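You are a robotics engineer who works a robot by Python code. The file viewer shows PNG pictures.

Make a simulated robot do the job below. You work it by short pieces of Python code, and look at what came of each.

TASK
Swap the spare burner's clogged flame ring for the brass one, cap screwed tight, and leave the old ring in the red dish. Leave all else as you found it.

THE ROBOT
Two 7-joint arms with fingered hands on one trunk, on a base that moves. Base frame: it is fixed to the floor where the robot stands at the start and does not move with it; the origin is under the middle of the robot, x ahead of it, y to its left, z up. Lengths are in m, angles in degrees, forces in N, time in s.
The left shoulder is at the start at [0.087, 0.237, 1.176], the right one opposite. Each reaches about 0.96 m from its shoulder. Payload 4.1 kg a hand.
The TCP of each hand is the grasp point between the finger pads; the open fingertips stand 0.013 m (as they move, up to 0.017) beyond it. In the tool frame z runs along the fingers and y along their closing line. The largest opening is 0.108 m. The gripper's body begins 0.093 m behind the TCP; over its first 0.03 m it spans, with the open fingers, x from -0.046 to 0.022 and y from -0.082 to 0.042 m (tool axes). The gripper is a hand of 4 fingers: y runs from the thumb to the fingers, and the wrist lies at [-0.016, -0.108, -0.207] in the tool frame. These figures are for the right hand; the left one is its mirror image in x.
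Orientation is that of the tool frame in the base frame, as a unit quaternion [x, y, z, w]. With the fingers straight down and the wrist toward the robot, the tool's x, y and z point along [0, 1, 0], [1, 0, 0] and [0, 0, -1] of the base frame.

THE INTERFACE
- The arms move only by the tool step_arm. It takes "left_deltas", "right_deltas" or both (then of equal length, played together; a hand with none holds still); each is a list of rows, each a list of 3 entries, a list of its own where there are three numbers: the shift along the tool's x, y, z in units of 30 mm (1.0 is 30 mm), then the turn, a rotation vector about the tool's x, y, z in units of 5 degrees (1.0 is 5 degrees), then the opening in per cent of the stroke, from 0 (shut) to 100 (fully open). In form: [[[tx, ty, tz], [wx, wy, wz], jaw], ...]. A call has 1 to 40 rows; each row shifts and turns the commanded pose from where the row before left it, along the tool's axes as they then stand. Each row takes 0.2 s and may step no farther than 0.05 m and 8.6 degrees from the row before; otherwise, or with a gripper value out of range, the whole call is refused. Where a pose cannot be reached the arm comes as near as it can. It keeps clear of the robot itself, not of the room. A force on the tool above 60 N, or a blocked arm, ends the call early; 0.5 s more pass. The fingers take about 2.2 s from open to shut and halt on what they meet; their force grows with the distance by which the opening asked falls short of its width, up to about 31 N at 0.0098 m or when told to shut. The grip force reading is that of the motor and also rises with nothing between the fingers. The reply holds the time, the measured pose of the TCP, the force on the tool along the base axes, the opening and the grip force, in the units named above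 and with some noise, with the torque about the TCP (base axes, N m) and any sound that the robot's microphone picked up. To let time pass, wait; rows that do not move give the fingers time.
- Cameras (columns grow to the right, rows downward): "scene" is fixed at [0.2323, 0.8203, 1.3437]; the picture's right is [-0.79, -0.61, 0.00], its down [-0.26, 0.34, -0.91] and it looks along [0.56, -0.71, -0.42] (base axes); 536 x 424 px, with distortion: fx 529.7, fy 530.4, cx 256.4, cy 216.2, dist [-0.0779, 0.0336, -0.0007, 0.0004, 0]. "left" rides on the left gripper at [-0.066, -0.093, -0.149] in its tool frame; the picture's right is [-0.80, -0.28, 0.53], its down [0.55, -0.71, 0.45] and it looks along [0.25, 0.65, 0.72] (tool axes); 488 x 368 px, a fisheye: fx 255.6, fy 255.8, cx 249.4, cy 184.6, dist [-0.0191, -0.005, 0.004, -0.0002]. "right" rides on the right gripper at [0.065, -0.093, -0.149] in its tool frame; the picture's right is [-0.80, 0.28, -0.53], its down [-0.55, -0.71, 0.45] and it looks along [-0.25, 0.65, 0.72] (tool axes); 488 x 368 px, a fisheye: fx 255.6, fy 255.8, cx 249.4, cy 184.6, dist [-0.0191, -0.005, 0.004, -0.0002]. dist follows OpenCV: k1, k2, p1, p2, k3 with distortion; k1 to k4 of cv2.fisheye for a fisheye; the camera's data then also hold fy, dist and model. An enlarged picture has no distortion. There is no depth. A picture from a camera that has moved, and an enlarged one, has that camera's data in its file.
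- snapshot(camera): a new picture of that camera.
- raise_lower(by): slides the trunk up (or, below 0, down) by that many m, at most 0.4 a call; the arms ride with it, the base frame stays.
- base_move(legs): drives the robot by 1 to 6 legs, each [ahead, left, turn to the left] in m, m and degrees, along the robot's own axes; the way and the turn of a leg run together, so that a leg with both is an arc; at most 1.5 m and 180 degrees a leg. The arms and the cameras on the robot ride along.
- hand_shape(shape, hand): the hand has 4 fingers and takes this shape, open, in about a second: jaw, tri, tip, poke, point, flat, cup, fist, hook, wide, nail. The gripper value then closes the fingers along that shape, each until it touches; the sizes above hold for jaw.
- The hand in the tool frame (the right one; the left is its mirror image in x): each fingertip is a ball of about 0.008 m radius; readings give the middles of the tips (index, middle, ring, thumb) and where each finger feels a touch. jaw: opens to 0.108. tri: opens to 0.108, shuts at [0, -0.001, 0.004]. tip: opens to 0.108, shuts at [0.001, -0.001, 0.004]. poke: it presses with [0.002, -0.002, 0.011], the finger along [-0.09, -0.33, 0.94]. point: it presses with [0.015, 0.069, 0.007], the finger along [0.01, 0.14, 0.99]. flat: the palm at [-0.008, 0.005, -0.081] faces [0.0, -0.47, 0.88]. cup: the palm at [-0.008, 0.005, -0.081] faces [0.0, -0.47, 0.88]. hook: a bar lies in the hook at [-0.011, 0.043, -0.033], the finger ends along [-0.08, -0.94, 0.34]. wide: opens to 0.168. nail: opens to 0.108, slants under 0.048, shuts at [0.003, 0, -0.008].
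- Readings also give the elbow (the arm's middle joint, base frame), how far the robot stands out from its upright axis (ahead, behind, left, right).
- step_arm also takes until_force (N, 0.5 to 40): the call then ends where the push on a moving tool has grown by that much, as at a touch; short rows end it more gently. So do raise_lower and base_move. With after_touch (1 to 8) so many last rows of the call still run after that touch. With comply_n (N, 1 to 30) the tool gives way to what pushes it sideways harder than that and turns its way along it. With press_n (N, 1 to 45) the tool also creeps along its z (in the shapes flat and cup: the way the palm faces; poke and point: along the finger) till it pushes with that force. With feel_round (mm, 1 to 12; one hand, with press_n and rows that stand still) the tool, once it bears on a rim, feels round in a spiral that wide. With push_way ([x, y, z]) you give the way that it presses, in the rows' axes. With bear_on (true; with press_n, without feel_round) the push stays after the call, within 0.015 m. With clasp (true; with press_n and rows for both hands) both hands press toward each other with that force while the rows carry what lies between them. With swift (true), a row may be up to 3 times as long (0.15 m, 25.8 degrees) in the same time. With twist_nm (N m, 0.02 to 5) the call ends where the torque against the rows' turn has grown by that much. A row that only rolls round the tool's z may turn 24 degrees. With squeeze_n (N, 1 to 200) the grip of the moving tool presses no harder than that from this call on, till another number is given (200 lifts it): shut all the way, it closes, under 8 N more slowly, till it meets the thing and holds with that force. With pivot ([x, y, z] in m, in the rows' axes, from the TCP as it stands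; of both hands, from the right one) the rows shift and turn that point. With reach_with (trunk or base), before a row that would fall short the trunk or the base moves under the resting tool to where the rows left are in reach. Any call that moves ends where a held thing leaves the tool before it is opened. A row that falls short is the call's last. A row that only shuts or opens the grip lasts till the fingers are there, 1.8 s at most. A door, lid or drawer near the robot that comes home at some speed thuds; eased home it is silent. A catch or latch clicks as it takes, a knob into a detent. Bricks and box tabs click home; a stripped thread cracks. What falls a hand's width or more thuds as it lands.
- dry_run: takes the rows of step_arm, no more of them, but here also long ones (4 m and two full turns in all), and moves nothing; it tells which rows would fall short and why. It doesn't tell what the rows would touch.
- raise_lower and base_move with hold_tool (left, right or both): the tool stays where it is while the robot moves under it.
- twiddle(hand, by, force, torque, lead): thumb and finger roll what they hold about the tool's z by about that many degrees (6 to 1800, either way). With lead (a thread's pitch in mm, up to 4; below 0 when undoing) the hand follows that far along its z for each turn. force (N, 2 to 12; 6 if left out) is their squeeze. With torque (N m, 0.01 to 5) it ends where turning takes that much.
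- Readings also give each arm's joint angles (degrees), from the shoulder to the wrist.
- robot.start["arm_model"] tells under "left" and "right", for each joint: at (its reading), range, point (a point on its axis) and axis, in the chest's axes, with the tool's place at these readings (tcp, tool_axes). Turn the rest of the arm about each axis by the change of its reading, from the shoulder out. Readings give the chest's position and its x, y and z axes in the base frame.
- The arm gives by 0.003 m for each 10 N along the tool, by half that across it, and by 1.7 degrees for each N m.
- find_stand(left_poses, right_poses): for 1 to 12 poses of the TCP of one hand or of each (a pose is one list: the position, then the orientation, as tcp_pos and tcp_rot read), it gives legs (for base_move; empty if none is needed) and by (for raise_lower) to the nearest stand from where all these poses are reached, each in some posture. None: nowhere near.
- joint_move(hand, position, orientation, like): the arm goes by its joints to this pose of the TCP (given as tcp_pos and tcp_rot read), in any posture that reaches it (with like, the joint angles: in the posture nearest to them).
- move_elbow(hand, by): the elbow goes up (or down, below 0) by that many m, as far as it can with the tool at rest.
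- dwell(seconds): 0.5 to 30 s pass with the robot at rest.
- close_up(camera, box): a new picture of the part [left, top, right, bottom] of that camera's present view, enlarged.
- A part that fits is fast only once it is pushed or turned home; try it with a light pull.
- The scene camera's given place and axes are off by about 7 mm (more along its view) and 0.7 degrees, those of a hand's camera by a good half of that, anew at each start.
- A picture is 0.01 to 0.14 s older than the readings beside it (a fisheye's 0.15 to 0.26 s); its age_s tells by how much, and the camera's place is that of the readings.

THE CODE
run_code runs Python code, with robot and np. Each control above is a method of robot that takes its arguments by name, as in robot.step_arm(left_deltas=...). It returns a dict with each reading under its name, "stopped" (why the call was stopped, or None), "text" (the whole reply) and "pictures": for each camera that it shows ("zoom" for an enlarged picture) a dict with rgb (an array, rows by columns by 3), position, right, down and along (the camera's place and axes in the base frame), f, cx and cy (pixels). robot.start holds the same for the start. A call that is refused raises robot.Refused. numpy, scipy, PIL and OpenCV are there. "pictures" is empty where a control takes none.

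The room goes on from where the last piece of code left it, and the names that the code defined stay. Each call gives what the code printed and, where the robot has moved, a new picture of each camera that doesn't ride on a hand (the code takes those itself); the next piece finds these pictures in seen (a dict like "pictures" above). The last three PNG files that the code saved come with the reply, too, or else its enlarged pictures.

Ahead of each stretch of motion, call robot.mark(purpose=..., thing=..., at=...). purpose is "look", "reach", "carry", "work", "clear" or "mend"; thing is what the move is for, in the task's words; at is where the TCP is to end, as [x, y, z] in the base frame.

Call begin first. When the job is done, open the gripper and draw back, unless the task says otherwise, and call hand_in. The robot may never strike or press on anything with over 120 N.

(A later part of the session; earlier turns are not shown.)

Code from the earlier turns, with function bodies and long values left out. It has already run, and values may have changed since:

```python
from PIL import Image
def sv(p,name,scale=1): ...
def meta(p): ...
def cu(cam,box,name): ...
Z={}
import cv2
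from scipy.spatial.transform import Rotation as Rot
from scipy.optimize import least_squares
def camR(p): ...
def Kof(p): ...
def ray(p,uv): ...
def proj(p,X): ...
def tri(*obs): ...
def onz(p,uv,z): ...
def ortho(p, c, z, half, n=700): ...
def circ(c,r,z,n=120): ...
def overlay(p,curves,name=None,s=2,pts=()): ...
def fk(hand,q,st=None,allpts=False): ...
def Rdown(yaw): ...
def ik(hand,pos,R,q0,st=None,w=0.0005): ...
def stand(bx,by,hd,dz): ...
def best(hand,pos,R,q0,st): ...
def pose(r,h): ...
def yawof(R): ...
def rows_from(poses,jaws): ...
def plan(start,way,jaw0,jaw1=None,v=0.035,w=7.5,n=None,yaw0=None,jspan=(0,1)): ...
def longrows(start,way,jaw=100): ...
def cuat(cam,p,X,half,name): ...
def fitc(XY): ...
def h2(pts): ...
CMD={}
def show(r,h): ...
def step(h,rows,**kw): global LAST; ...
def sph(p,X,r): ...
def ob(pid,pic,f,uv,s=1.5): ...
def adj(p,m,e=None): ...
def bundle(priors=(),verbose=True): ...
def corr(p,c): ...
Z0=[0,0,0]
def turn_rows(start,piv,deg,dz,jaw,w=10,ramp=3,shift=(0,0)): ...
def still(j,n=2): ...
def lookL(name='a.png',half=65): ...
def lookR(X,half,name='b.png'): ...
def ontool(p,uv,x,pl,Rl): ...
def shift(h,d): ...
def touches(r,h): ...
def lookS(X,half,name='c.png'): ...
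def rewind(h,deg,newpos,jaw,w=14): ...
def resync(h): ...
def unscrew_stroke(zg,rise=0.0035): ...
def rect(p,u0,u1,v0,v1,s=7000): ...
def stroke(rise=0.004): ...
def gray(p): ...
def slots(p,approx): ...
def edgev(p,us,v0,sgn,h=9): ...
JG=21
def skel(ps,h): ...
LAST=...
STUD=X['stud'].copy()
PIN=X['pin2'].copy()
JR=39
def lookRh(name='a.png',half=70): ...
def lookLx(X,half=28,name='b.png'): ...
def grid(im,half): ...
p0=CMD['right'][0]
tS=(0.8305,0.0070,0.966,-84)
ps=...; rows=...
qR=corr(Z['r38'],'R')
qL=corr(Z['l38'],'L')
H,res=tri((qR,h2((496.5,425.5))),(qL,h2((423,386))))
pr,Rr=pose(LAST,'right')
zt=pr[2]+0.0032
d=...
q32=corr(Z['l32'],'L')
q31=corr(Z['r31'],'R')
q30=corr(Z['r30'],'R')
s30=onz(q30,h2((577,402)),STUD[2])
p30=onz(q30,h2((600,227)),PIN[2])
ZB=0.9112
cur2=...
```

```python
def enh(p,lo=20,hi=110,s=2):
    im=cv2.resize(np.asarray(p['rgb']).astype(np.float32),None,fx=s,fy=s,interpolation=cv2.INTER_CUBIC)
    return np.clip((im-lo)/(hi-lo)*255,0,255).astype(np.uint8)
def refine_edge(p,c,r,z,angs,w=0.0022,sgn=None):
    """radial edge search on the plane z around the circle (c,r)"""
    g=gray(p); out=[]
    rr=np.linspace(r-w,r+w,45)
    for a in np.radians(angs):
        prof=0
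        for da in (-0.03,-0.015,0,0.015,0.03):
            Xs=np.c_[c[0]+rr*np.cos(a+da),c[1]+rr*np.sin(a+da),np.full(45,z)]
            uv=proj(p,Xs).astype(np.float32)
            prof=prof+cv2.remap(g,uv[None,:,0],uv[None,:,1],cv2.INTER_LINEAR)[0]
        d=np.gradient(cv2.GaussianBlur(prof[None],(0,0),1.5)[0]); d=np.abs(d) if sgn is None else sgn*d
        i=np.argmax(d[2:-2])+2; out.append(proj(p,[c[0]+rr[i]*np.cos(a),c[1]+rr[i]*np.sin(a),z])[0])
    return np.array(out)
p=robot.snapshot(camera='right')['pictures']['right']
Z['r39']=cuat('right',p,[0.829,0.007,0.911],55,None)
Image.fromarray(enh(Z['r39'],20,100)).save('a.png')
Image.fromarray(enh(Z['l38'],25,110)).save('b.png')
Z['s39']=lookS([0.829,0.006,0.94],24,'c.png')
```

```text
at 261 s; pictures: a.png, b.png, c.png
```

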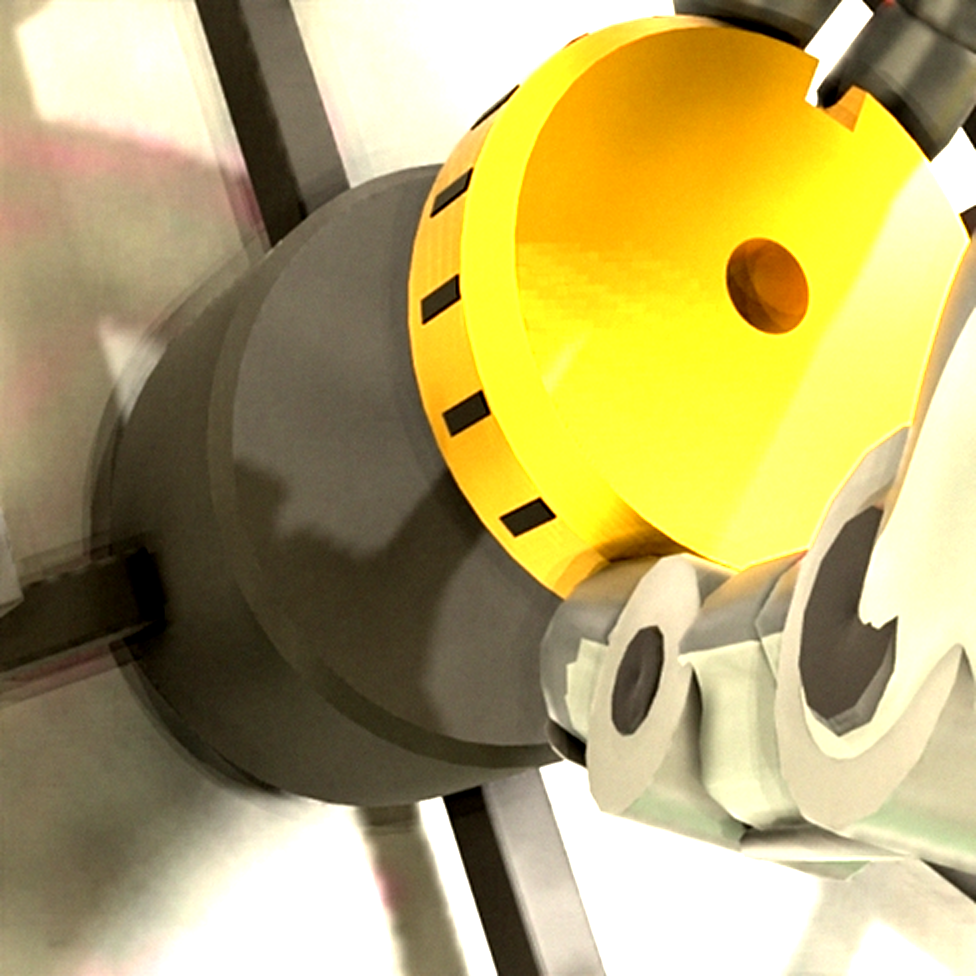

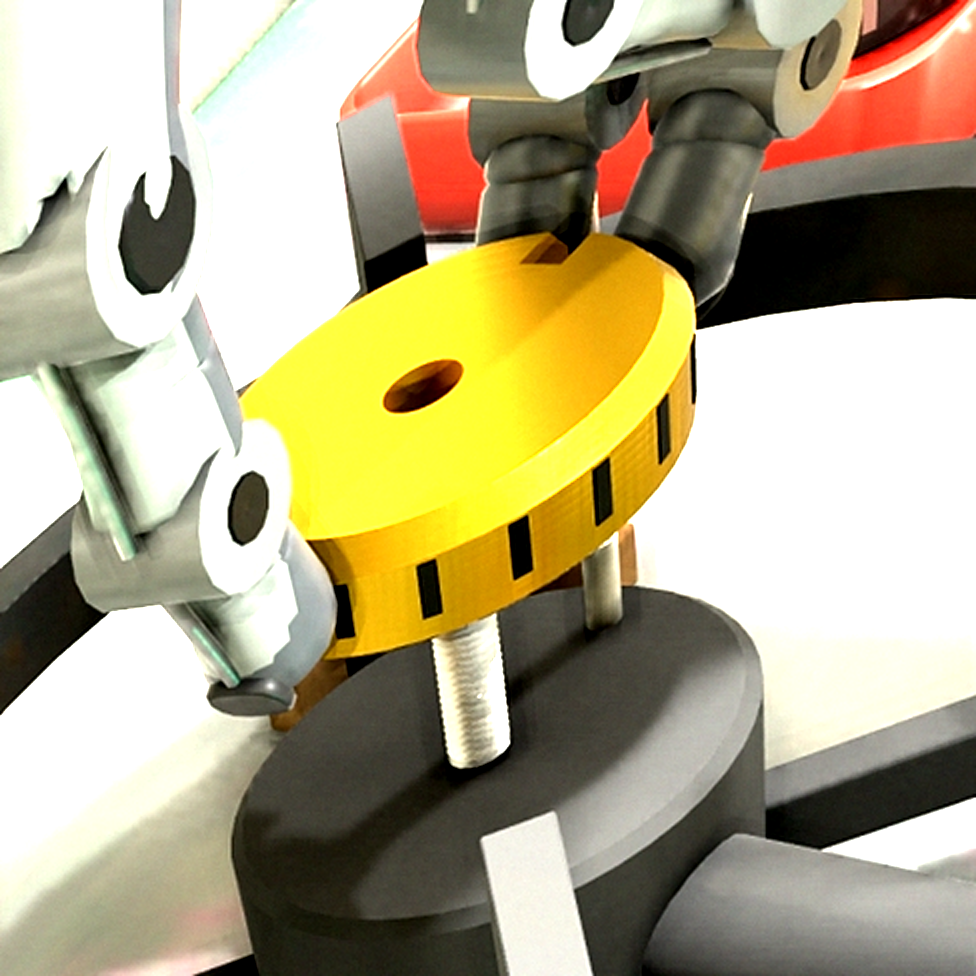

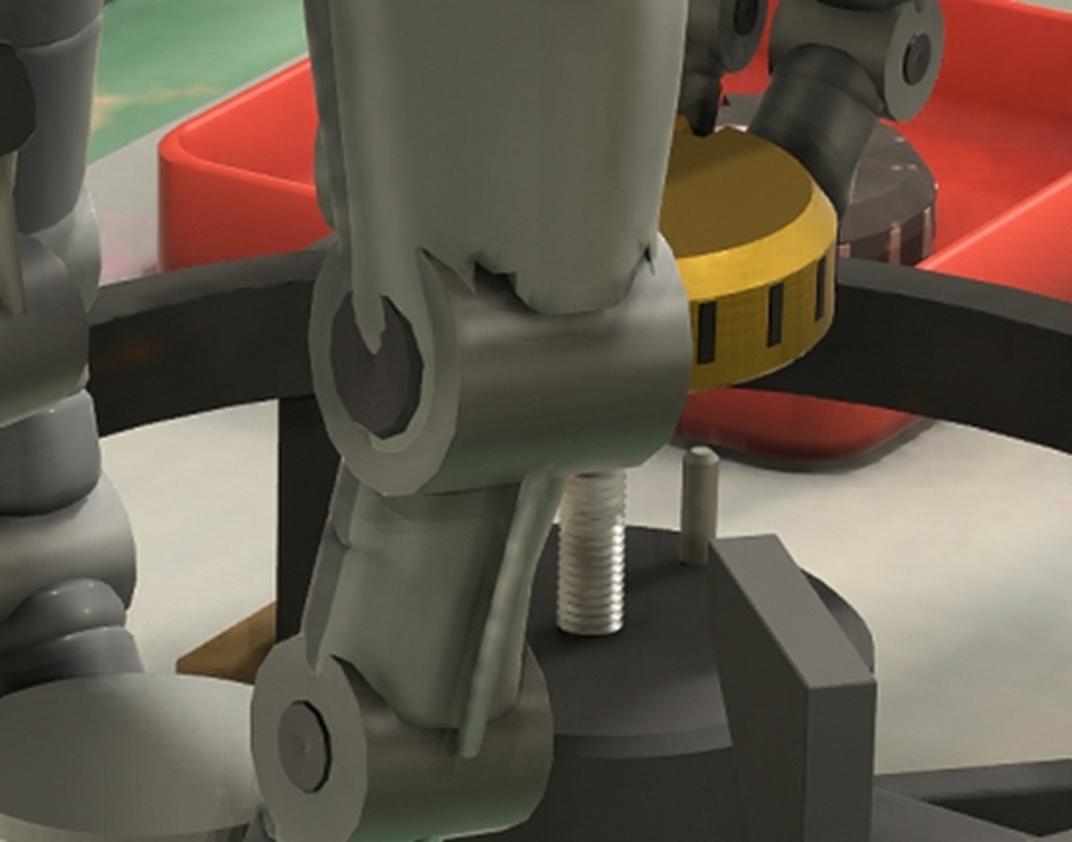

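```python
qR=corr(Z['r39'],'R'); qL=corr(Z['l38'],'L')
eR=h2([(233,430),(242,350),(275,278),(335,210),(400,177),(252,550),(300,640),(365,705),(440,736),(520,745)])
eL=h2([(243,835),(275,895),(330,916),(380,919),(460,905),(600,845),(680,788),(730,728),(746,680),(728,630),(690,598),(640,587)])
def resid(x):
    out=[]
    for q,e in [(qR,eR),(qL,eL)]:
        cu_=proj(q,circ(x[:2],x[3],x[2],1500)); out+=[np.min(np.linalg.norm(cu_-u,axis=1))*np.sign(np.hypot(*(onz(q,u,x[2])[:2]-x[:2]))-x[3]) for u in e]
    out+=list((proj(qL,[x[0],x[1],x[2]])[0]-h2((478,748)))*1.0)
    return np.array(out)
s=least_squares(resid,[0.829,0.008,0.911,0.0313],x_scale=0.001,diff_step=1e-4); print(s.x,s.fun.round(1))
SEAT=s.x.copy()
H,res=tri((qR,h2((767.5,285.5))),(qL,h2((423,386)))); print('hole',H,res,'hole-seat',H[:2]-SEAT[:2])
pb=onz(qL,h2((604,621)),SEAT[2]); print('pin base',pb,np.degrees(np.arctan2(*(pb[:2]-SEAT[:2])[::-1])),np.linalg.norm(pb[:2]-SEAT[:2]))
qS=corr(Z['s39'],'S'); a=onz(qS,h2((590,624)),SEAT[2]); b=onz(qS,h2((697,558)),SEAT[2]); print('scene',a,b,np.degrees(np.arctan2(*(b-a)[1::-1])))
# ring tilt from its top circle in both pictures
tR_=h2([(516,250),(535,140),(600,55),(690,26),(780,42),(560,440),(640,530),(910,140),(955,215)])
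tL_=h2([(260,375),(330,315),(430,265),(520,237),(620,239),(655,265),(661,310),(625,380),(540,455),(440,512),(340,537)])
def resid2(x):
    out=[]
    Rm=Rot.from_rotvec([x[4],x[5],0]).as_matrix(); C3=x[:3]+circ((0,0),x[3],0,1500)@Rm.T
    for q,e in [(qR,tR_),(qL,tL_)]:
        cu_=proj(q,C3); c0=proj(q,x[:3])[0]
        for u in e:
            i=np.argmin(np.linalg.norm(cu_-u,axis=1)); t=cu_[(i+1)%1499]-cu_[i-1]; t/=np.linalg.norm(t); out.append(t[0]*(u-cu_[i])[1]-t[1]*(u-cu_[i])[0])
    out+=list(proj(qR,x[:3])[0]-h2((767.5,285.5)))+list(proj(qL,x[:3])[0]-h2((423,386)))
    return np.array(out)
s2=least_squares(resid2,np.r_[H,0.0258,0.001,0.001],x_scale=[.001]*4+[.01]*2); print(s2.x[:4],np.degrees(s2.x[4:]),s2.fun.round(1))
```

```text
[0.8299 0.0079 0.9097 0.0323] [-1.5 -0.2 -0.4  1.4  1.9 -0.3  1.2  3.   0.8  0.2 -2.7 -0.9 -0.3 -0.3 -1.4 -2.1 -0.4  1.1  1.4 -1.7 -0.7 -1.5 -1.   1. ]
hole [0.8305 0.0083 0.9657] [0. 0.] hole-seat [0.0006 0.0004]
pin base [ 0.8317 -0.0172  0.9097] -85.78078562768198 0.025168380691187018
scene [0.832  0.0022 0.9097] [ 0.834  -0.0221  0.9097] -85.2215102792153
[0.8305 0.0088 0.9658 0.0264] [-0.0398 -0.6579] [-3.  -1.1  1.3  1.   0.2  2.9  2.6 -0.  -0.7 -1.   0.3 -1.  -0.5 -0.4 -0.6 -0.8 -0.  -0.4  0.6 -2.1 -0.7  1.9 -2.   1.4]
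at 261 s; pictures: none, as the robot has not moved
```

```python
CMD['right']=(pose(LAST,'right')[0],Rdown(-83.8)); p0=CMD['right'][0].copy()
rows=[[shift('right',(-0.0005,-0.0002,-0.002)),Z0,JR],[shift('right',(-0.0004,-0.0002,-0.003)),Z0,JR],[shift('right',(0,0,-0.003)),Z0,JR]]+[[shift('right',(-0.00006,0.00006,-0.002)),Z0,JR] for i in range(7)]
robot.mark(purpose='carry',thing='brass flame ring',at=[0.829,0.008,0.9245])
r=step('right',rows+still(JR,2),until_force=3)
Z['r40']=lookRh('a.png',70); Z['l40']=lookLx([0.829,0.006,0.93],28)
```

```text
t=263.7 right pos=[0.829  0.0087 0.94  ] yaw=-83.8 tilt=[0.11 0.01] F=[-0.5, 0.8, -1.3] T=[0.01, 0.0, -0.02] w=0.048 gf=18.2 stop=None
    right_mean force: [0.01, 0.27, -1.93]
    right_fingertips: [[0.0091, 0.0334, 0.0048], [-0.0082, 0.0338, 0.0032], [-0.0269, -0.0047, -0.0711], [-0.003, -0.0318, 0.003]]
    right_touch: [[0.008, 0.0284, 0.0037], [-0.0079, 0.0295, 0.004], -, [-0.001, -0.0252, 0.0032]]
    right_joint angles: [101.3, 12.4, -98.8, 47.5, -90.8, 103.1, -46.0]
    right joints allow a turn about the tool's z of: [30.0, -130.0]
at 264 s; pictures: scene, a.png, b.png
```

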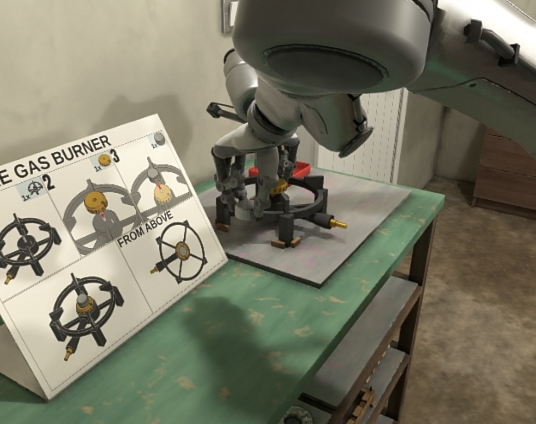

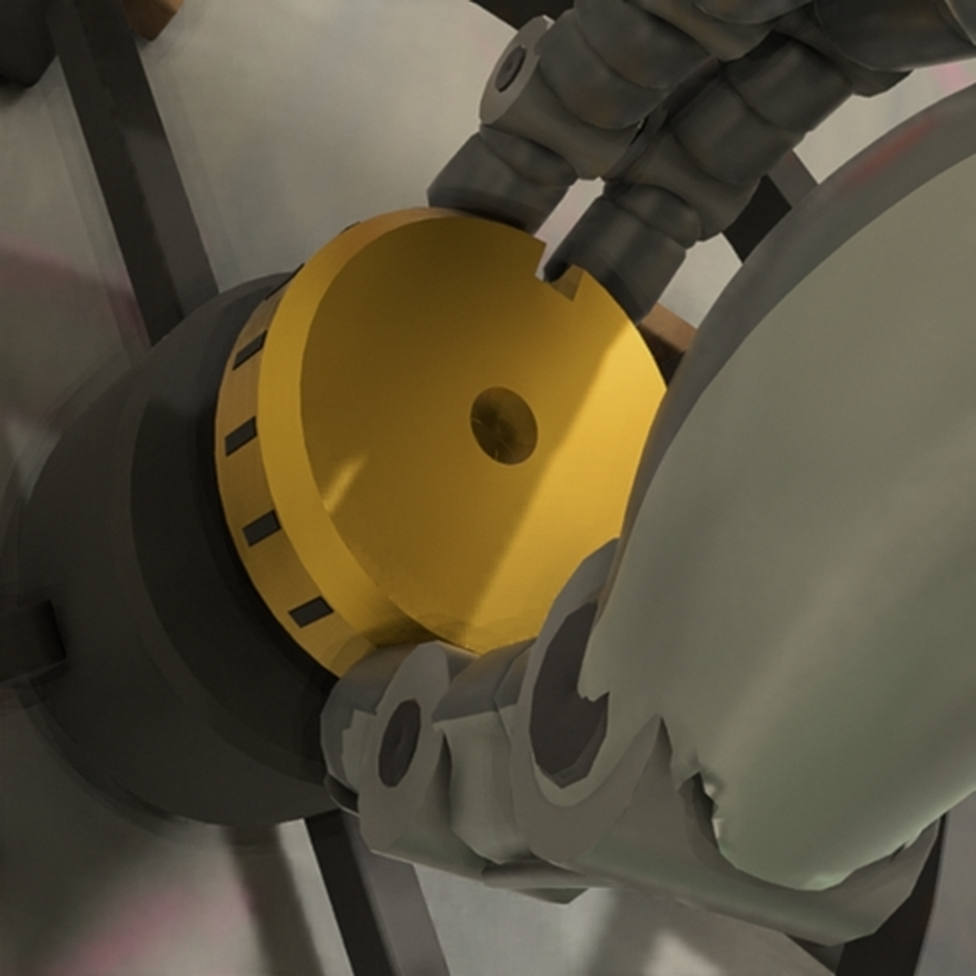

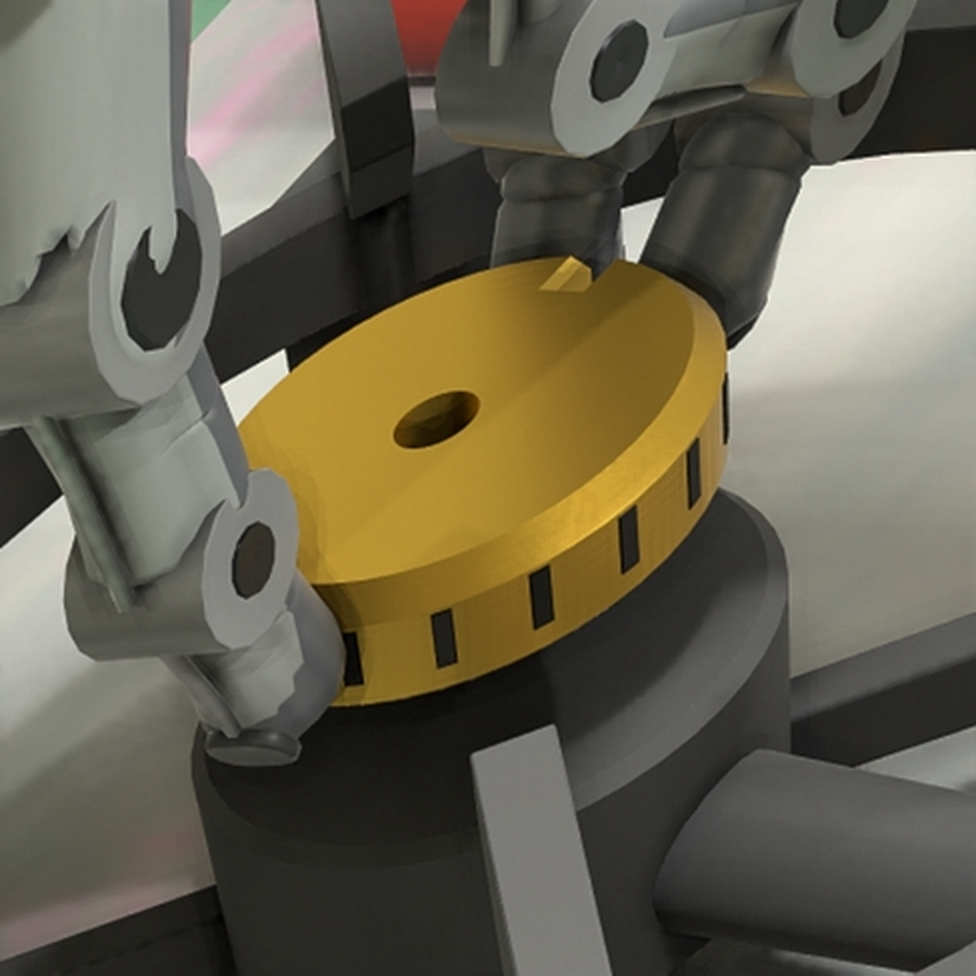

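```python
rows=[[shift('right',(-0.00004,0.00002,-0.002)),Z0,JR] for i in range(10)]
r=step('right',rows+still(JR,1),until_force=4)
Z['r41']=lookRh('a.png',70); Z['l41']=lookLx([0.829,0.006,0.93],28)
```

```text
t=266.4 right pos=[0.8301 0.0093 0.9225] yaw=-83.8 tilt=[0.11 0.01] F=[0.5, 0.9, 1.2] T=[0.0, 0.05, -0.01] w=0.048 gf=18.3 stop=None
    right_fingertips: [[0.0088, 0.0341, 0.0035], [-0.0096, 0.0333, 0.0045], [-0.0269, -0.0047, -0.0711], [-0.003, -0.0318, 0.003]]
    right_touch: [[0.0079, 0.029, 0.0037], [-0.008, 0.0283, 0.003], -, [-0.0013, -0.0258, 0.0032]]
    right_joint angles: [99.8, 11.6, -99.4, 46.7, -91.4, 102.0, -45.6]
    right joints allow a turn about the tool's z of: [30.0, -130.0]
at 266 s; pictures: scene, a.png, b.png
```

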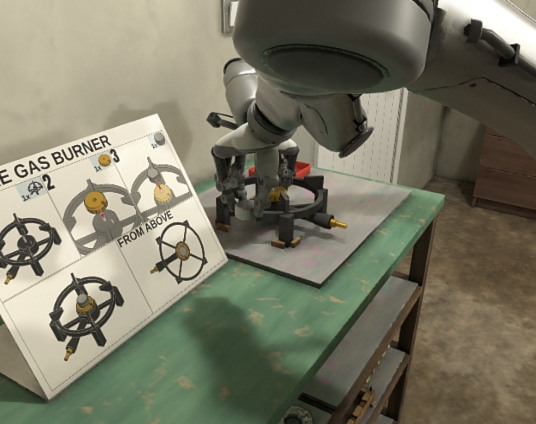

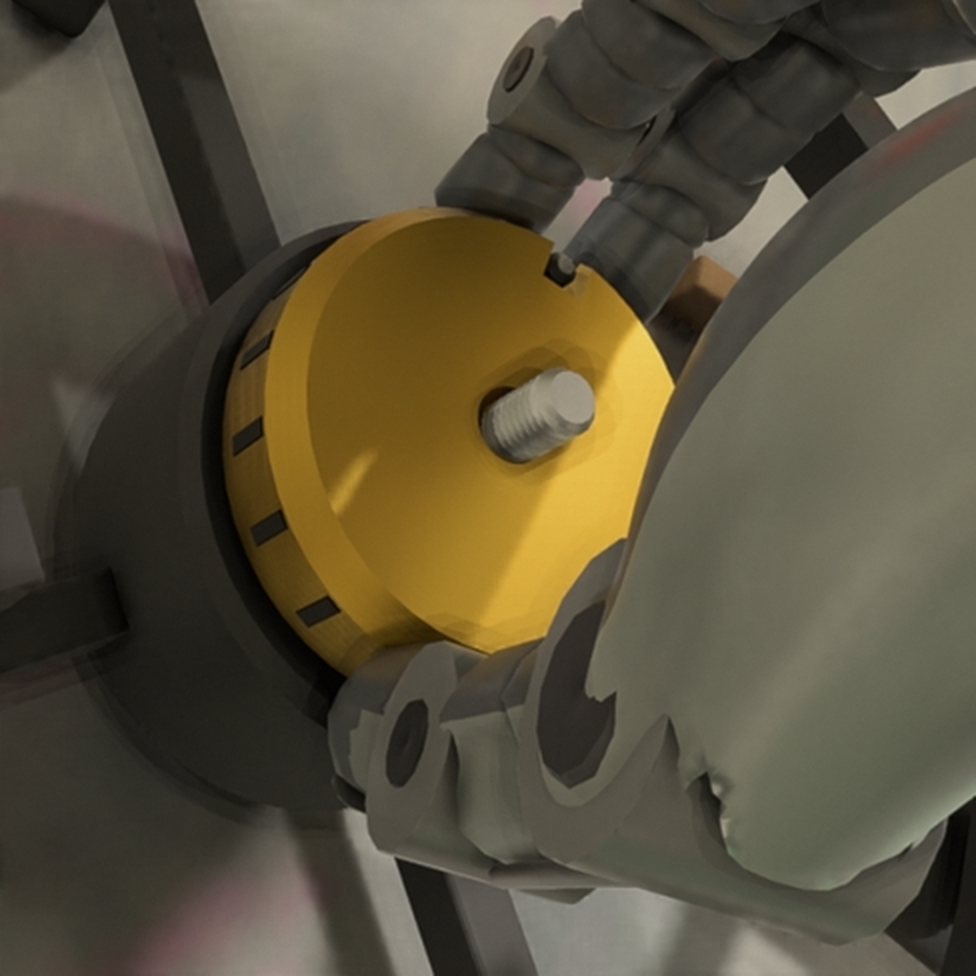

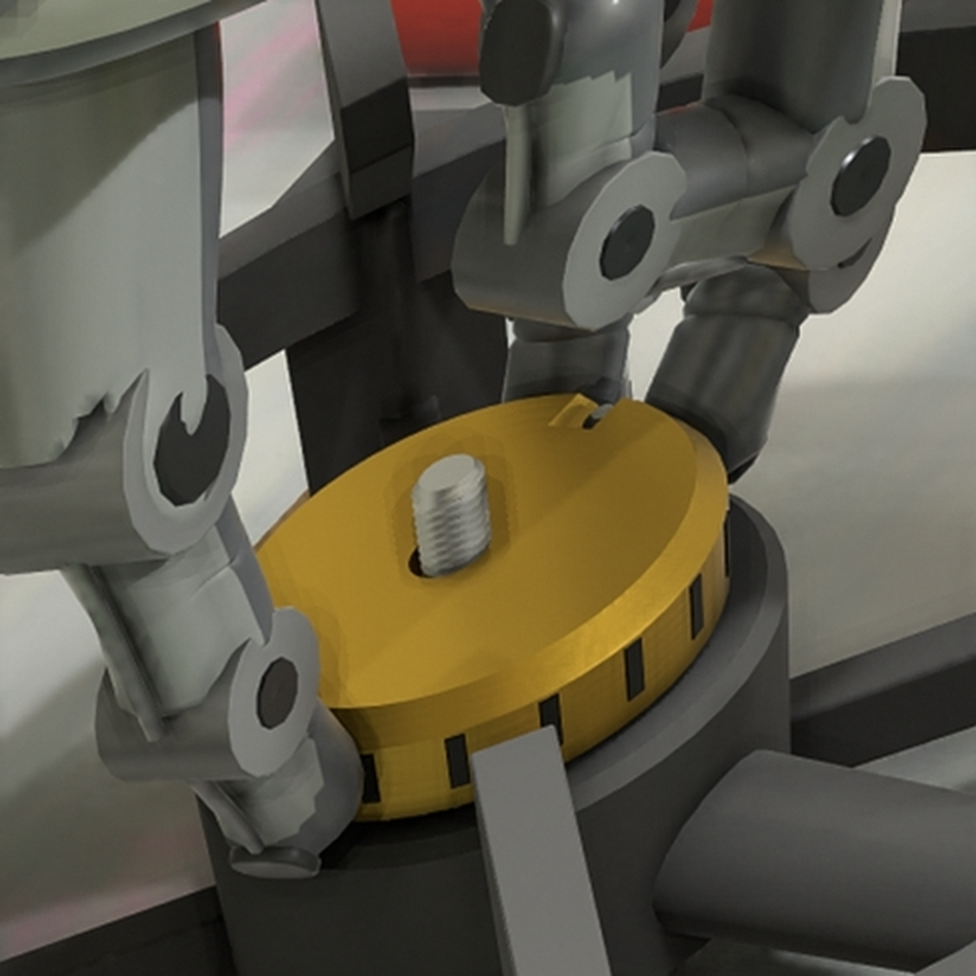

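```python
CMD['right']=(pose(LAST,'right')[0]+[0,0,-0.001],Rdown(-83.8)); p0=CMD['right'][0].copy()
parkR=(0.735,-0.31,1.12,0)
rowsR,psR=plan(CMD['right'],[(p0[0]-0.001,p0[1],0.965,-83.8),(0.80,-0.10,1.05,-58),parkR],62,100,yaw0=-83.8,v=0.028,jspan=(0.3,0.9))
tL=(0.8303,0.0065,0.960,90)
CMD['left']=(pose(LAST,'left')[0],Rdown(-10))
rowsL,psL=plan(CMD['left'],[(0.80,0.04,1.005,74),(0.829,0.008,0.98,89),tL],JG,JG,yaw0=-10,v=0.028)
lag=7
rowsL=still(JG,lag)+rowsL; psL=[psL[0]]*lag+psL
n=max(len(rowsL),len(rowsR)); rowsR=rowsR+still(100,n-len(rowsR)); psR=psR+[psR[-1]]*(n+1-len(psR))
print([float(round(np.linalg.norm(skel(a,'left')[:,None]-skel(b,'right')[None],axis=2).min(),2)) for a,b in zip(psL,psR)])
d=robot.dry_run(left_deltas=rowsL,right_deltas=rowsR)['text']; print(n,d)
if d.startswith('every row'):
    robot.mark(purpose='clear',thing='brass flame ring',at=[float(x) for x in p0])
    r=step('right',[[Z0,Z0,62]])
    robot.mark(purpose='carry',thing='cap of the spare burner',at=list(tL[:3]))
    r=robot.step_arm(left_deltas=rowsL+still(JG,2),right_deltas=rowsR+still(100,2)); LAST=r; show(r,'left'); show(r,'right')
    CMD['left']=psL[-1]; CMD['right']=psR[-1]
    Z['s42']=lookS([0.829,0.006,0.935],24,'c.png')
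    _,Z['l42']=lookL('a.png',65)
```

```text
[0.19, 0.19, 0.2, 0.21, 0.23, 0.25, 0.26, 0.28, 0.28, 0.28, 0.25, 0.23, 0.21, 0.2, 0.2, 0.22, 0.24, 0.26, 0.25, 0.23, 0.22, 0.22, 0.22, 0.22, 0.21]
24 every row is in reach
left fingertips at the last pose, as now bent (base frame): [[0.84, 0.029, 0.955], [0.822, 0.029, 0.955], [0.804, 0.003, 1.03], [0.83, -0.015, 0.957]]
right fingertips at the last pose, as now bent (base frame): [[0.767, -0.301, 1.117], [0.767, -0.32, 1.117], [0.729, -0.337, 1.192], [0.701, -0.313, 1.118]]
t=268.1 right pos=[0.829  0.0086 0.9222] yaw=-83.8 tilt=[0.11 0.01] F=[-0.4, 0.3, 0.1] T=[-0.03, -0.01, -0.01] w=0.0674 gf=0.1 stop=None
    right_mean force: [0.29, 0.12, 0.61]
    right_fingertips: [[0.0091, 0.0409, 0.0036], [-0.01, 0.0407, 0.0041], [-0.0268, -0.0083, -0.0597], [-0.0042, -0.0411, 0.0028]]
    right_joint angles: [99.8, 11.6, -99.4, 46.8, -91.4, 101.9, -45.5]
    right joints allow a turn about the tool's z of: [30.0, -130.0]
t=274.5 left pos=[0.8307 0.0072 0.9604] yaw=89.7 tilt=[0.   0.23] F=[0.5, 0.2, -1.6] T=[-0.03, 0.0, 0.01] w=0.0293 gf=21.3 stop=None
    left_mean force: [-0.26, 0.28, -1.09]
    left_fingertips: [[-0.0104, 0.021, 0.0037], [0.009, 0.0217, 0.0033], [0.0275, -0.0041, -0.0708], [0.0012, -0.0225, 0.0032]]
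    left_touch: [[-0.0068, 0.0181, 0.0038], [0.0056, 0.0177, 0.0028], -, [0.0011, -0.0171, 0.0017]]
    left_joint angles: [108.6, 14.6, -107.2, 72.0, 106.4, -98.2, 159.6]
    left joints allow a turn about the tool's z of: [140.0, -40.0]
    right joints allow a turn about the tool's z of: [330.0, -20.0]
t=274.5 right pos=[ 0.732  -0.3116  1.1207] yaw=-0.5 tilt=[-0.24  0.08] F=[0.4, -0.2, -0.6] T=[-0.02, -0.03, 0.0] w=0.1071 gf=0.1 stop=None
    right_mean force: [-0.13, 0.08, -0.06]
    right_fingertips: [[0.01, 0.0612, 0.005], [-0.009, 0.0608, 0.0045], [-0.0268, -0.0083, -0.0597], [-0.0058, -0.0612, 0.0021]]
    right_joint angles: [107.1, 89.3, -91.6, 109.1, -92.3, 63.8, -134.2]
    left joints allow a turn about the tool's z of: [140.0, -40.0]
    right joints allow a turn about the tool's z of: [330.0, -20.0]
at 275 s; pictures: scene, c.png, a.png
```

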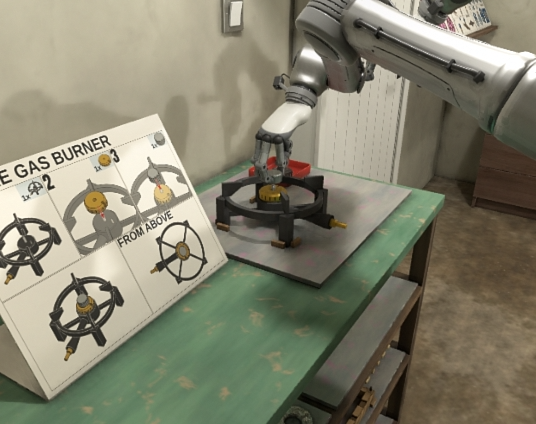

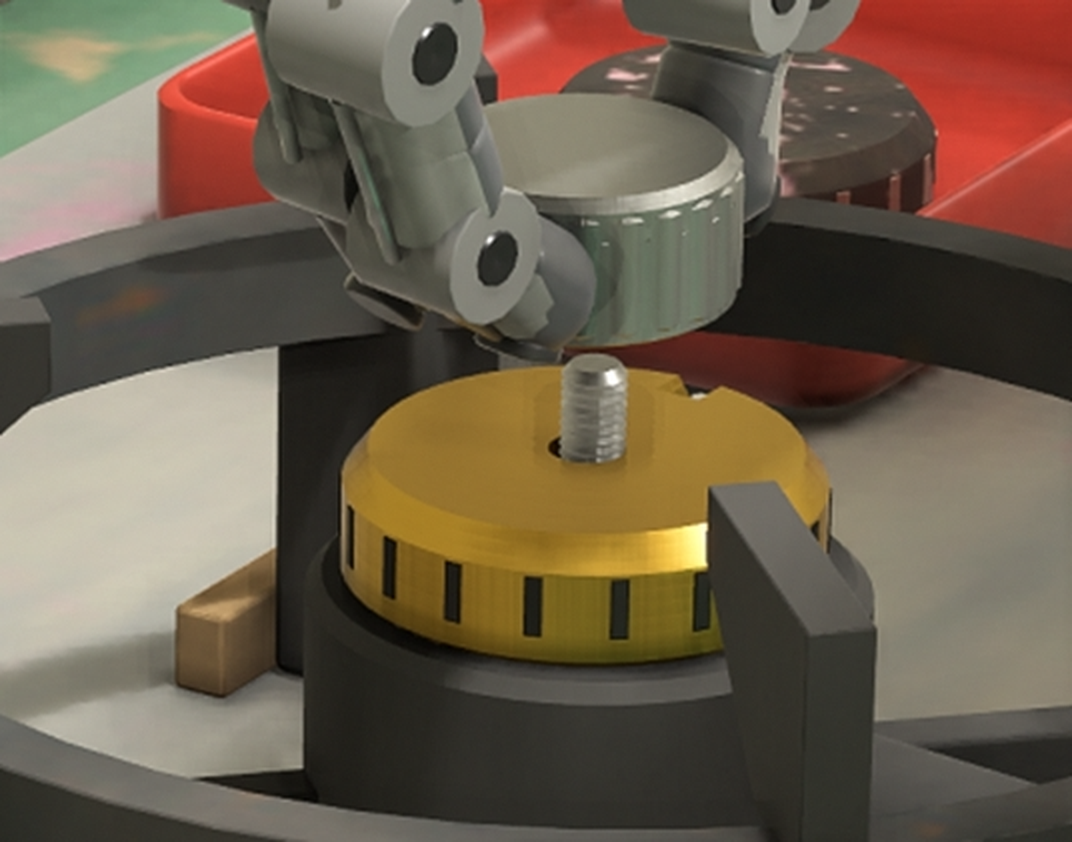

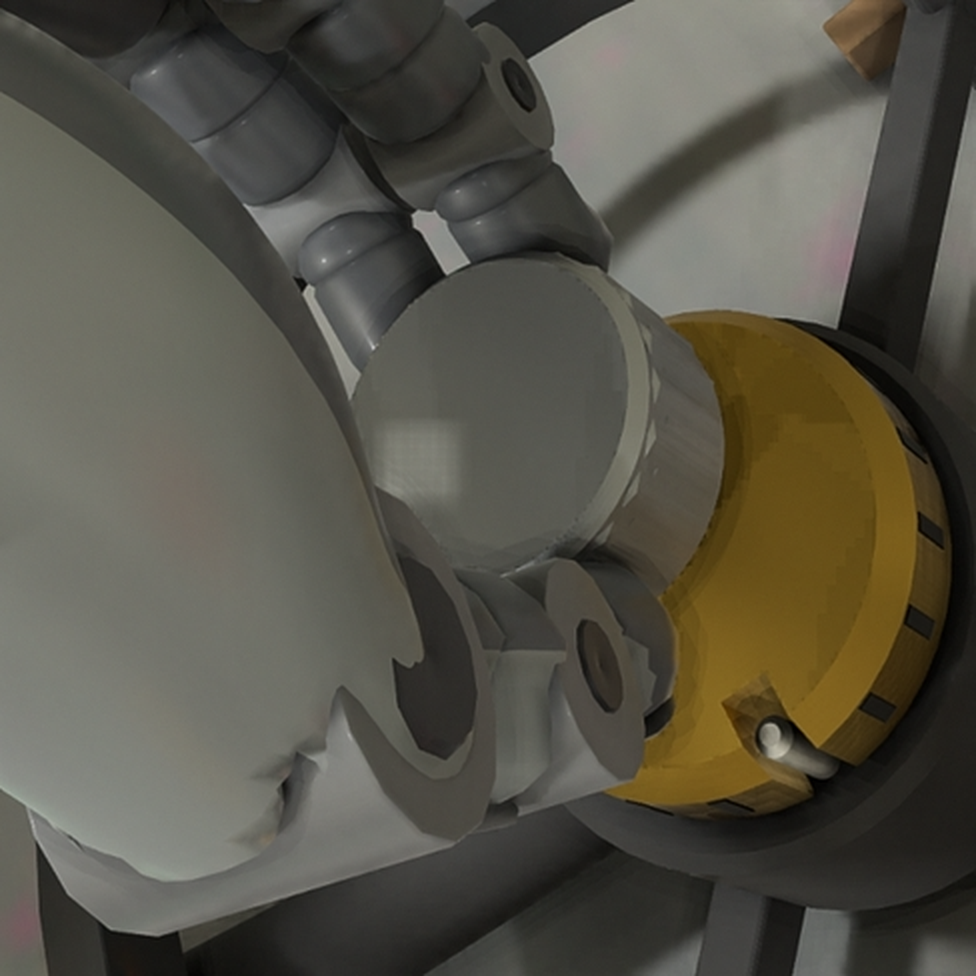

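```python
def fit_top(views,x0,r=0.0169):
    def rs(x):
        out=[]; Rm=Rot.from_rotvec([x[3],x[4],0]).as_matrix(); C3=x[:3]+circ((0,0),r,0,1500)@Rm.T
        for q,e in views:
            cu_=proj(q,C3)
            for u in e:
                i=np.argmin(np.linalg.norm(cu_-u,axis=1)); t=cu_[(i+1)%1499]-cu_[i-1]; t/=np.linalg.norm(t); out.append(t[0]*(u-cu_[i])[1]-t[1]*(u-cu_[i])[0])
        return np.r_[out,x[3:]/0.03]
    s=least_squares(rs,np.r_[x0,0.001,0.001],x_scale=[.001]*3+[.01]*2); return s.x,s.fun
qS=corr(Z['s42'],'S'); qL=corr(Z['l42'],'L')
eS=h2([(500,104),(580,94),(660,101),(712,122),(727,150),(700,178),(640,196),(570,198),(520,190)])
eL=h2([(362,395),(400,315),(470,267),(530,258),(590,285),(622,345),(627,400),(612,465),(575,525),(530,557)])
x,f=fit_top([(qS,eS),(qL,eL)],[0.830,0.007,0.967]); print(x[:3],np.degrees(x[3:]),f.round(1))
pin3,res=tri((qS,h2((698,397))),(qL,h2((771,735)))); print('pin',pin3,res)
print('stud S',onz(qS,h2((594,363)),pin3[2]+0.0131),'stud via pin',pin3[:2]+0.0252*np.array([-np.cos(np.radians(-85)),-np.sin(np.radians(-85))]))
# same measure for the earlier picture with the cap still around the stud
q28=corr(Z['l28'],'L'); sv(Z['l28'],'a.png',2)
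overlay(qS,[circ(x,0.0169,x[2]),circ(STUD,0.0169,x[2])],'b.png')
```

```text
[0.8307 0.0088 0.9657] [-0.8255 -0.3453] [-2.7 -0.9  1.1  2.9  3.9  2.   1.1 -0.6 -2.5 -3.9  1.   1.2  1.8  2.   0.4  0.3  0.4  0.1 -3.1 -0.5 -0.2]
pin [ 0.8323 -0.0182  0.9254] [0.0007 0.0007]
stud S [0.8286 0.0067 0.9385] stud via pin [0.8301 0.0069]
at 275 s; pictures: a.png, b.png
```

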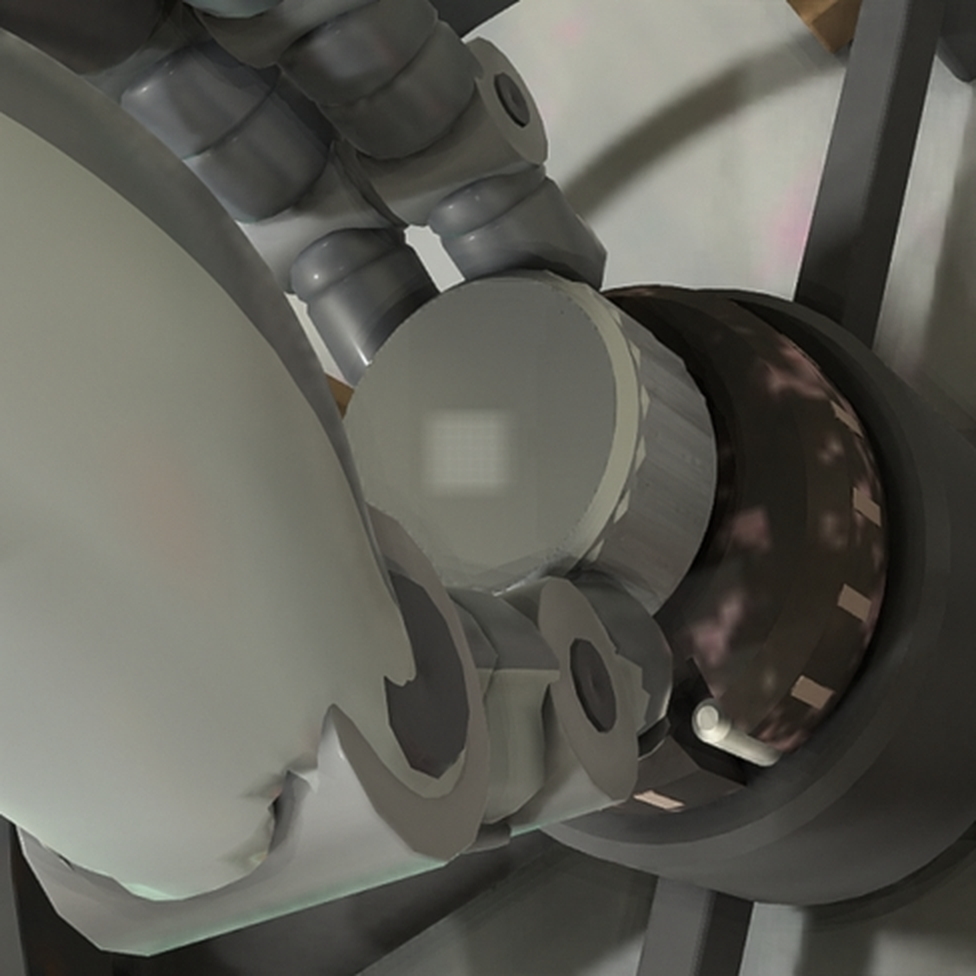

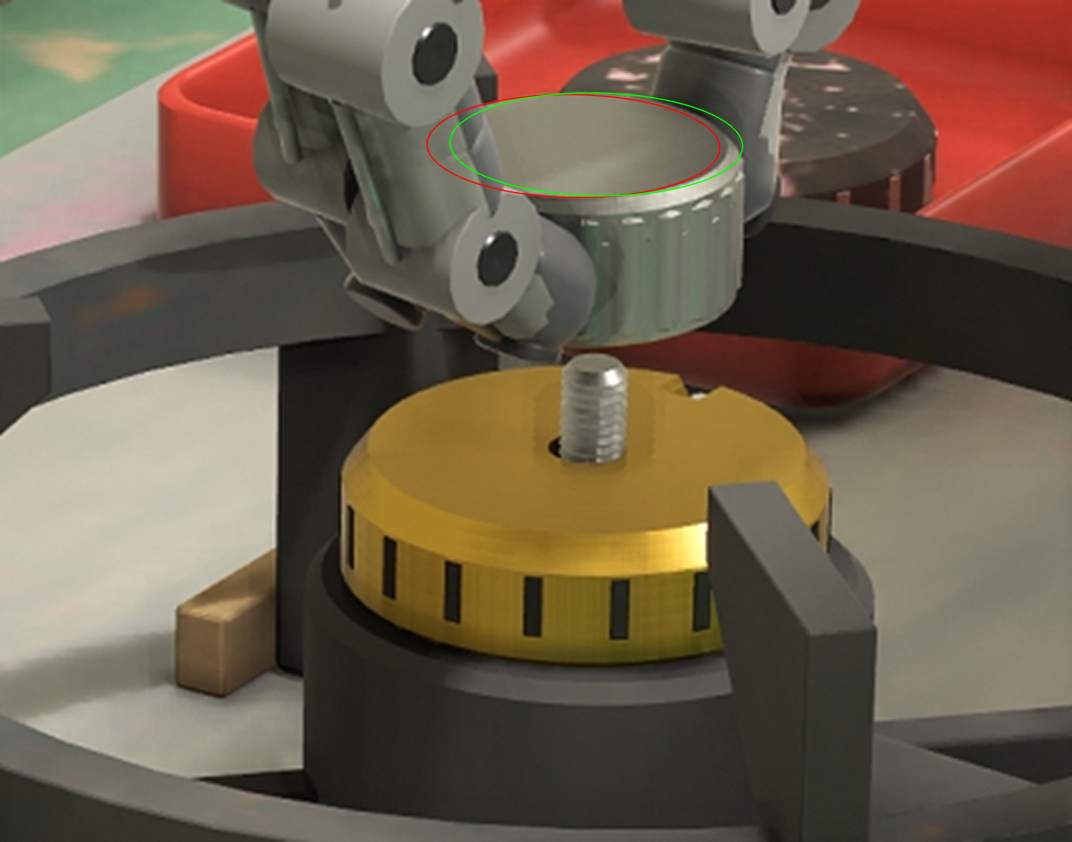

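```python
CMD['left']=(pose(LAST,'left')[0],Rdown(89.8))
rows=[[shift('left',(-0.0005,-0.001,-0.002)),Z0,JG],[shift('left',(-0.0004,-0.0008,-0.003)),Z0,JG]]+[[shift('left',(0,0,-0.002)),Z0,JG] for i in range(5)]+[[shift('left',(0,0,-0.001)),Z0,JG] for i in range(4)]
robot.mark(purpose='carry',thing='cap of the spare burner',at=[0.8298,0.0055,0.944])
r=step('left',rows+still(JG,2),until_force=4)
Z['s43']=lookS([0.829,0.006,0.935],24,None)
overlay(corr(Z['s43'],'S'),[circ(STUD,0.0169,0.9505)],'c.png')
_,Z['l43']=lookL('a.png',65)
```

```text
t=277.4 left pos=[0.8297 0.0066 0.9429] yaw=89.7 tilt=[0.   0.23] F=[0.7, -1.2, 0.5] T=[0.03, -0.05, -0.07] w=0.0293 gf=21.5 stop=stopped in row 12 (left hand): the force on the tool changed by as much as was asked; the commanded pose now lies on the row's line, as far along as the tool got
    left_fingertips: [[-0.0089, 0.0209, 0.0034], [0.0102, 0.0219, 0.0034], [0.0275, -0.0041, -0.0708], [0.0012, -0.0225, 0.0032]]
    left_touch: [[-0.0073, 0.0165, 0.0034], [0.0062, 0.0185, 0.0028], -, [0.0008, -0.0172, 0.0028]]
    left_joint angles: [108.2, 13.5, -108.7, 71.5, 106.8, -96.6, 159.8]
    left joints allow a turn about the tool's z of: [150.0, -40.0]
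    stopped in row 12 (left hand): the force on the tool changed by as much as was asked; the commanded pose now lies on the row's line, as far along as the tool got
at 277 s; pictures: scene, c.png, a.png
```

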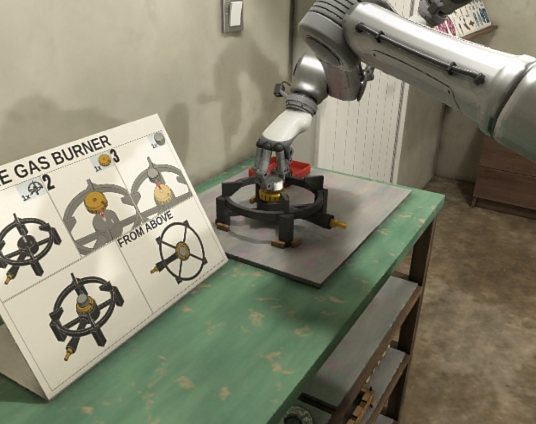

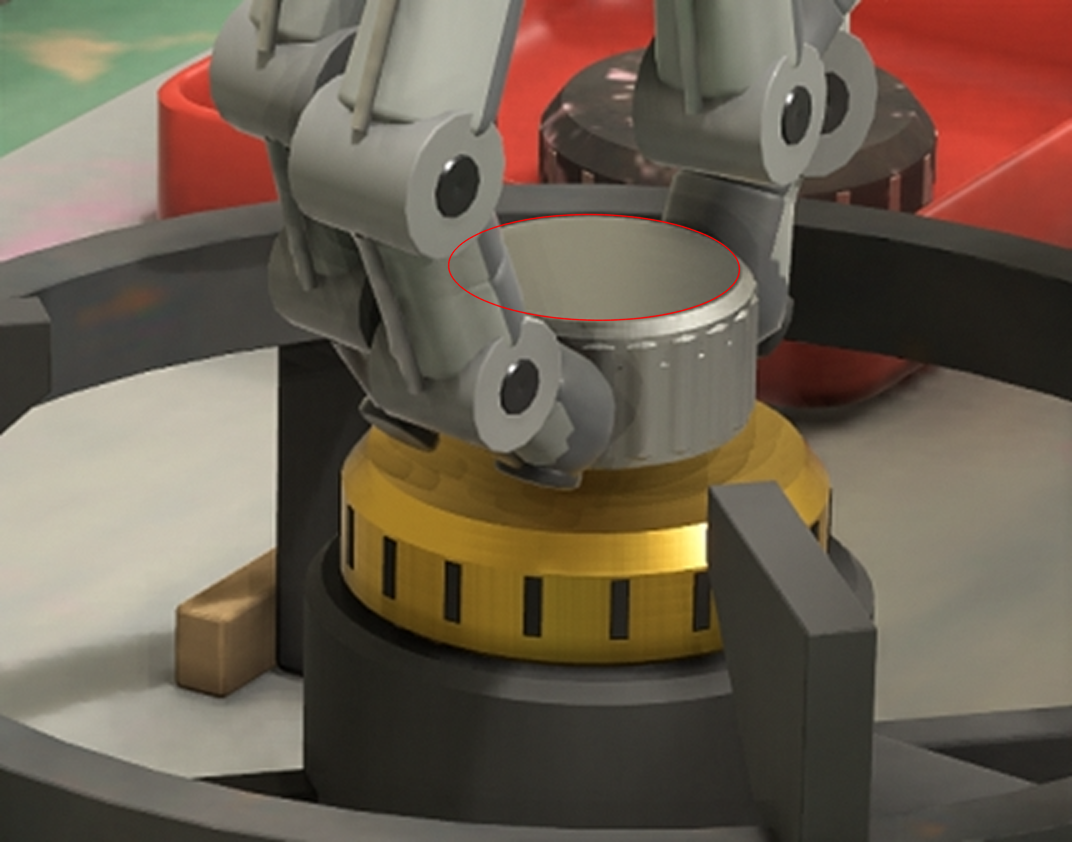

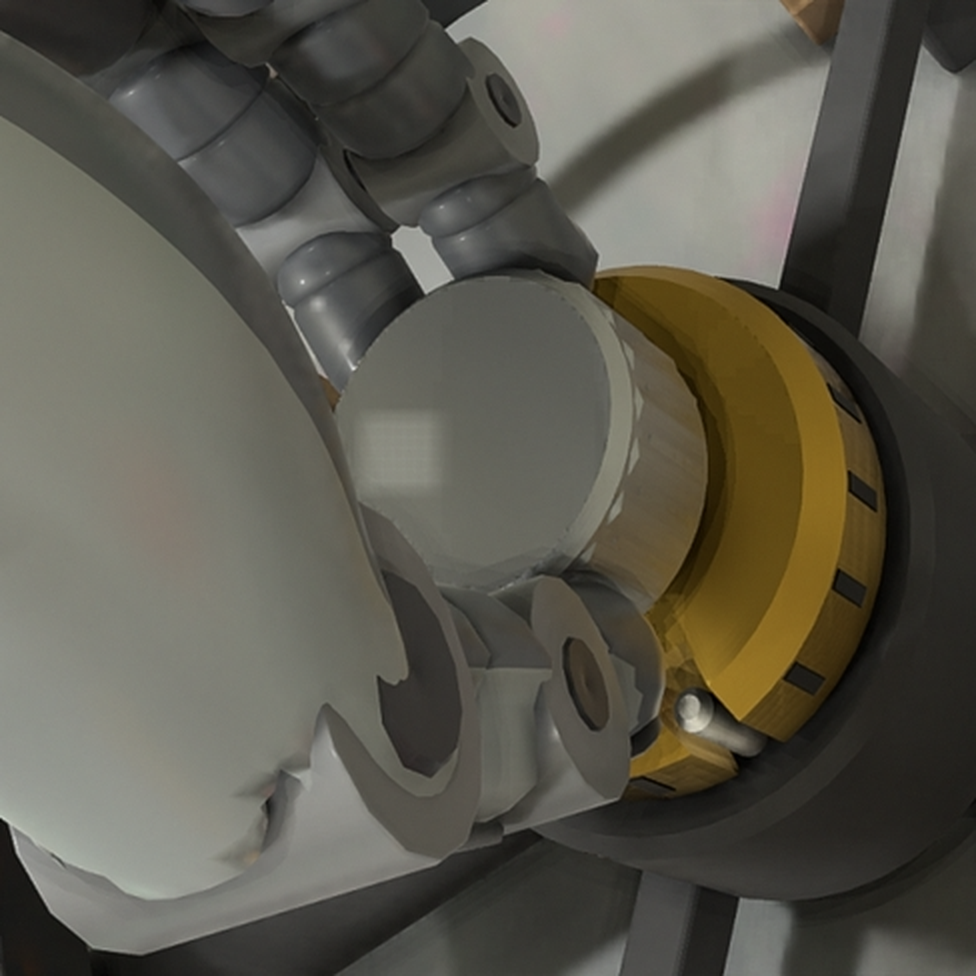

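```python
CAPC=np.array([0.8295,0.0064])
CMD['left']=(pose(LAST,'left')[0],Rdown(89.8))
rows,ps=turn_rows(CMD['left'],(0.0002,0.0,0),-205,0.0,JG,w=8.4,shift=(-0.0004,0.0))
print(robot.dry_run(left_deltas=rows)['text'].split('\n')[0])
robot.mark(purpose='work',thing='cap of the spare burner',at=[0.829,0.0066,0.942])
r=step('left',rows+still(JG,2),twist_nm=0.25,press_n=3); CMD['left']=ps[-1]
Z['s44']=lookS([0.829,0.006,0.935],24,None)
overlay(corr(Z['s44'],'S'),[circ(STUD,0.0169,0.9505)],'c.png')
_,Z['l44']=lookL('a.png',65)
```

```text
every row is in reach
t=283.7 left pos=[0.8305 0.0071 0.9428] yaw=-115.5 tilt=[ 0.09 -0.14] F=[-1.8, 3.1, 2.8] T=[0.03, 0.02, 0.02] w=0.0287 gf=19.1 stop=None
    left_mean force: [-1.81, 3.91, 2.56]
    left_fingertips: [[-0.01, 0.0217, 0.0043], [0.0081, 0.0223, 0.0026], [0.0275, -0.0041, -0.0708], [0.0011, -0.0235, 0.0035]]
    left_touch: [[-0.008, 0.0176, 0.0043], [0.0066, 0.0171, 0.003], -, [0.001, -0.0188, 0.003]]
    left_joint angles: [87.4, 33.4, -75.8, 69.3, 127.1, -71.9, -68.7]
    left joints allow a turn about the tool's z of: [50.0, -50.0]
at 284 s; pictures: scene, c.png, a.png
```

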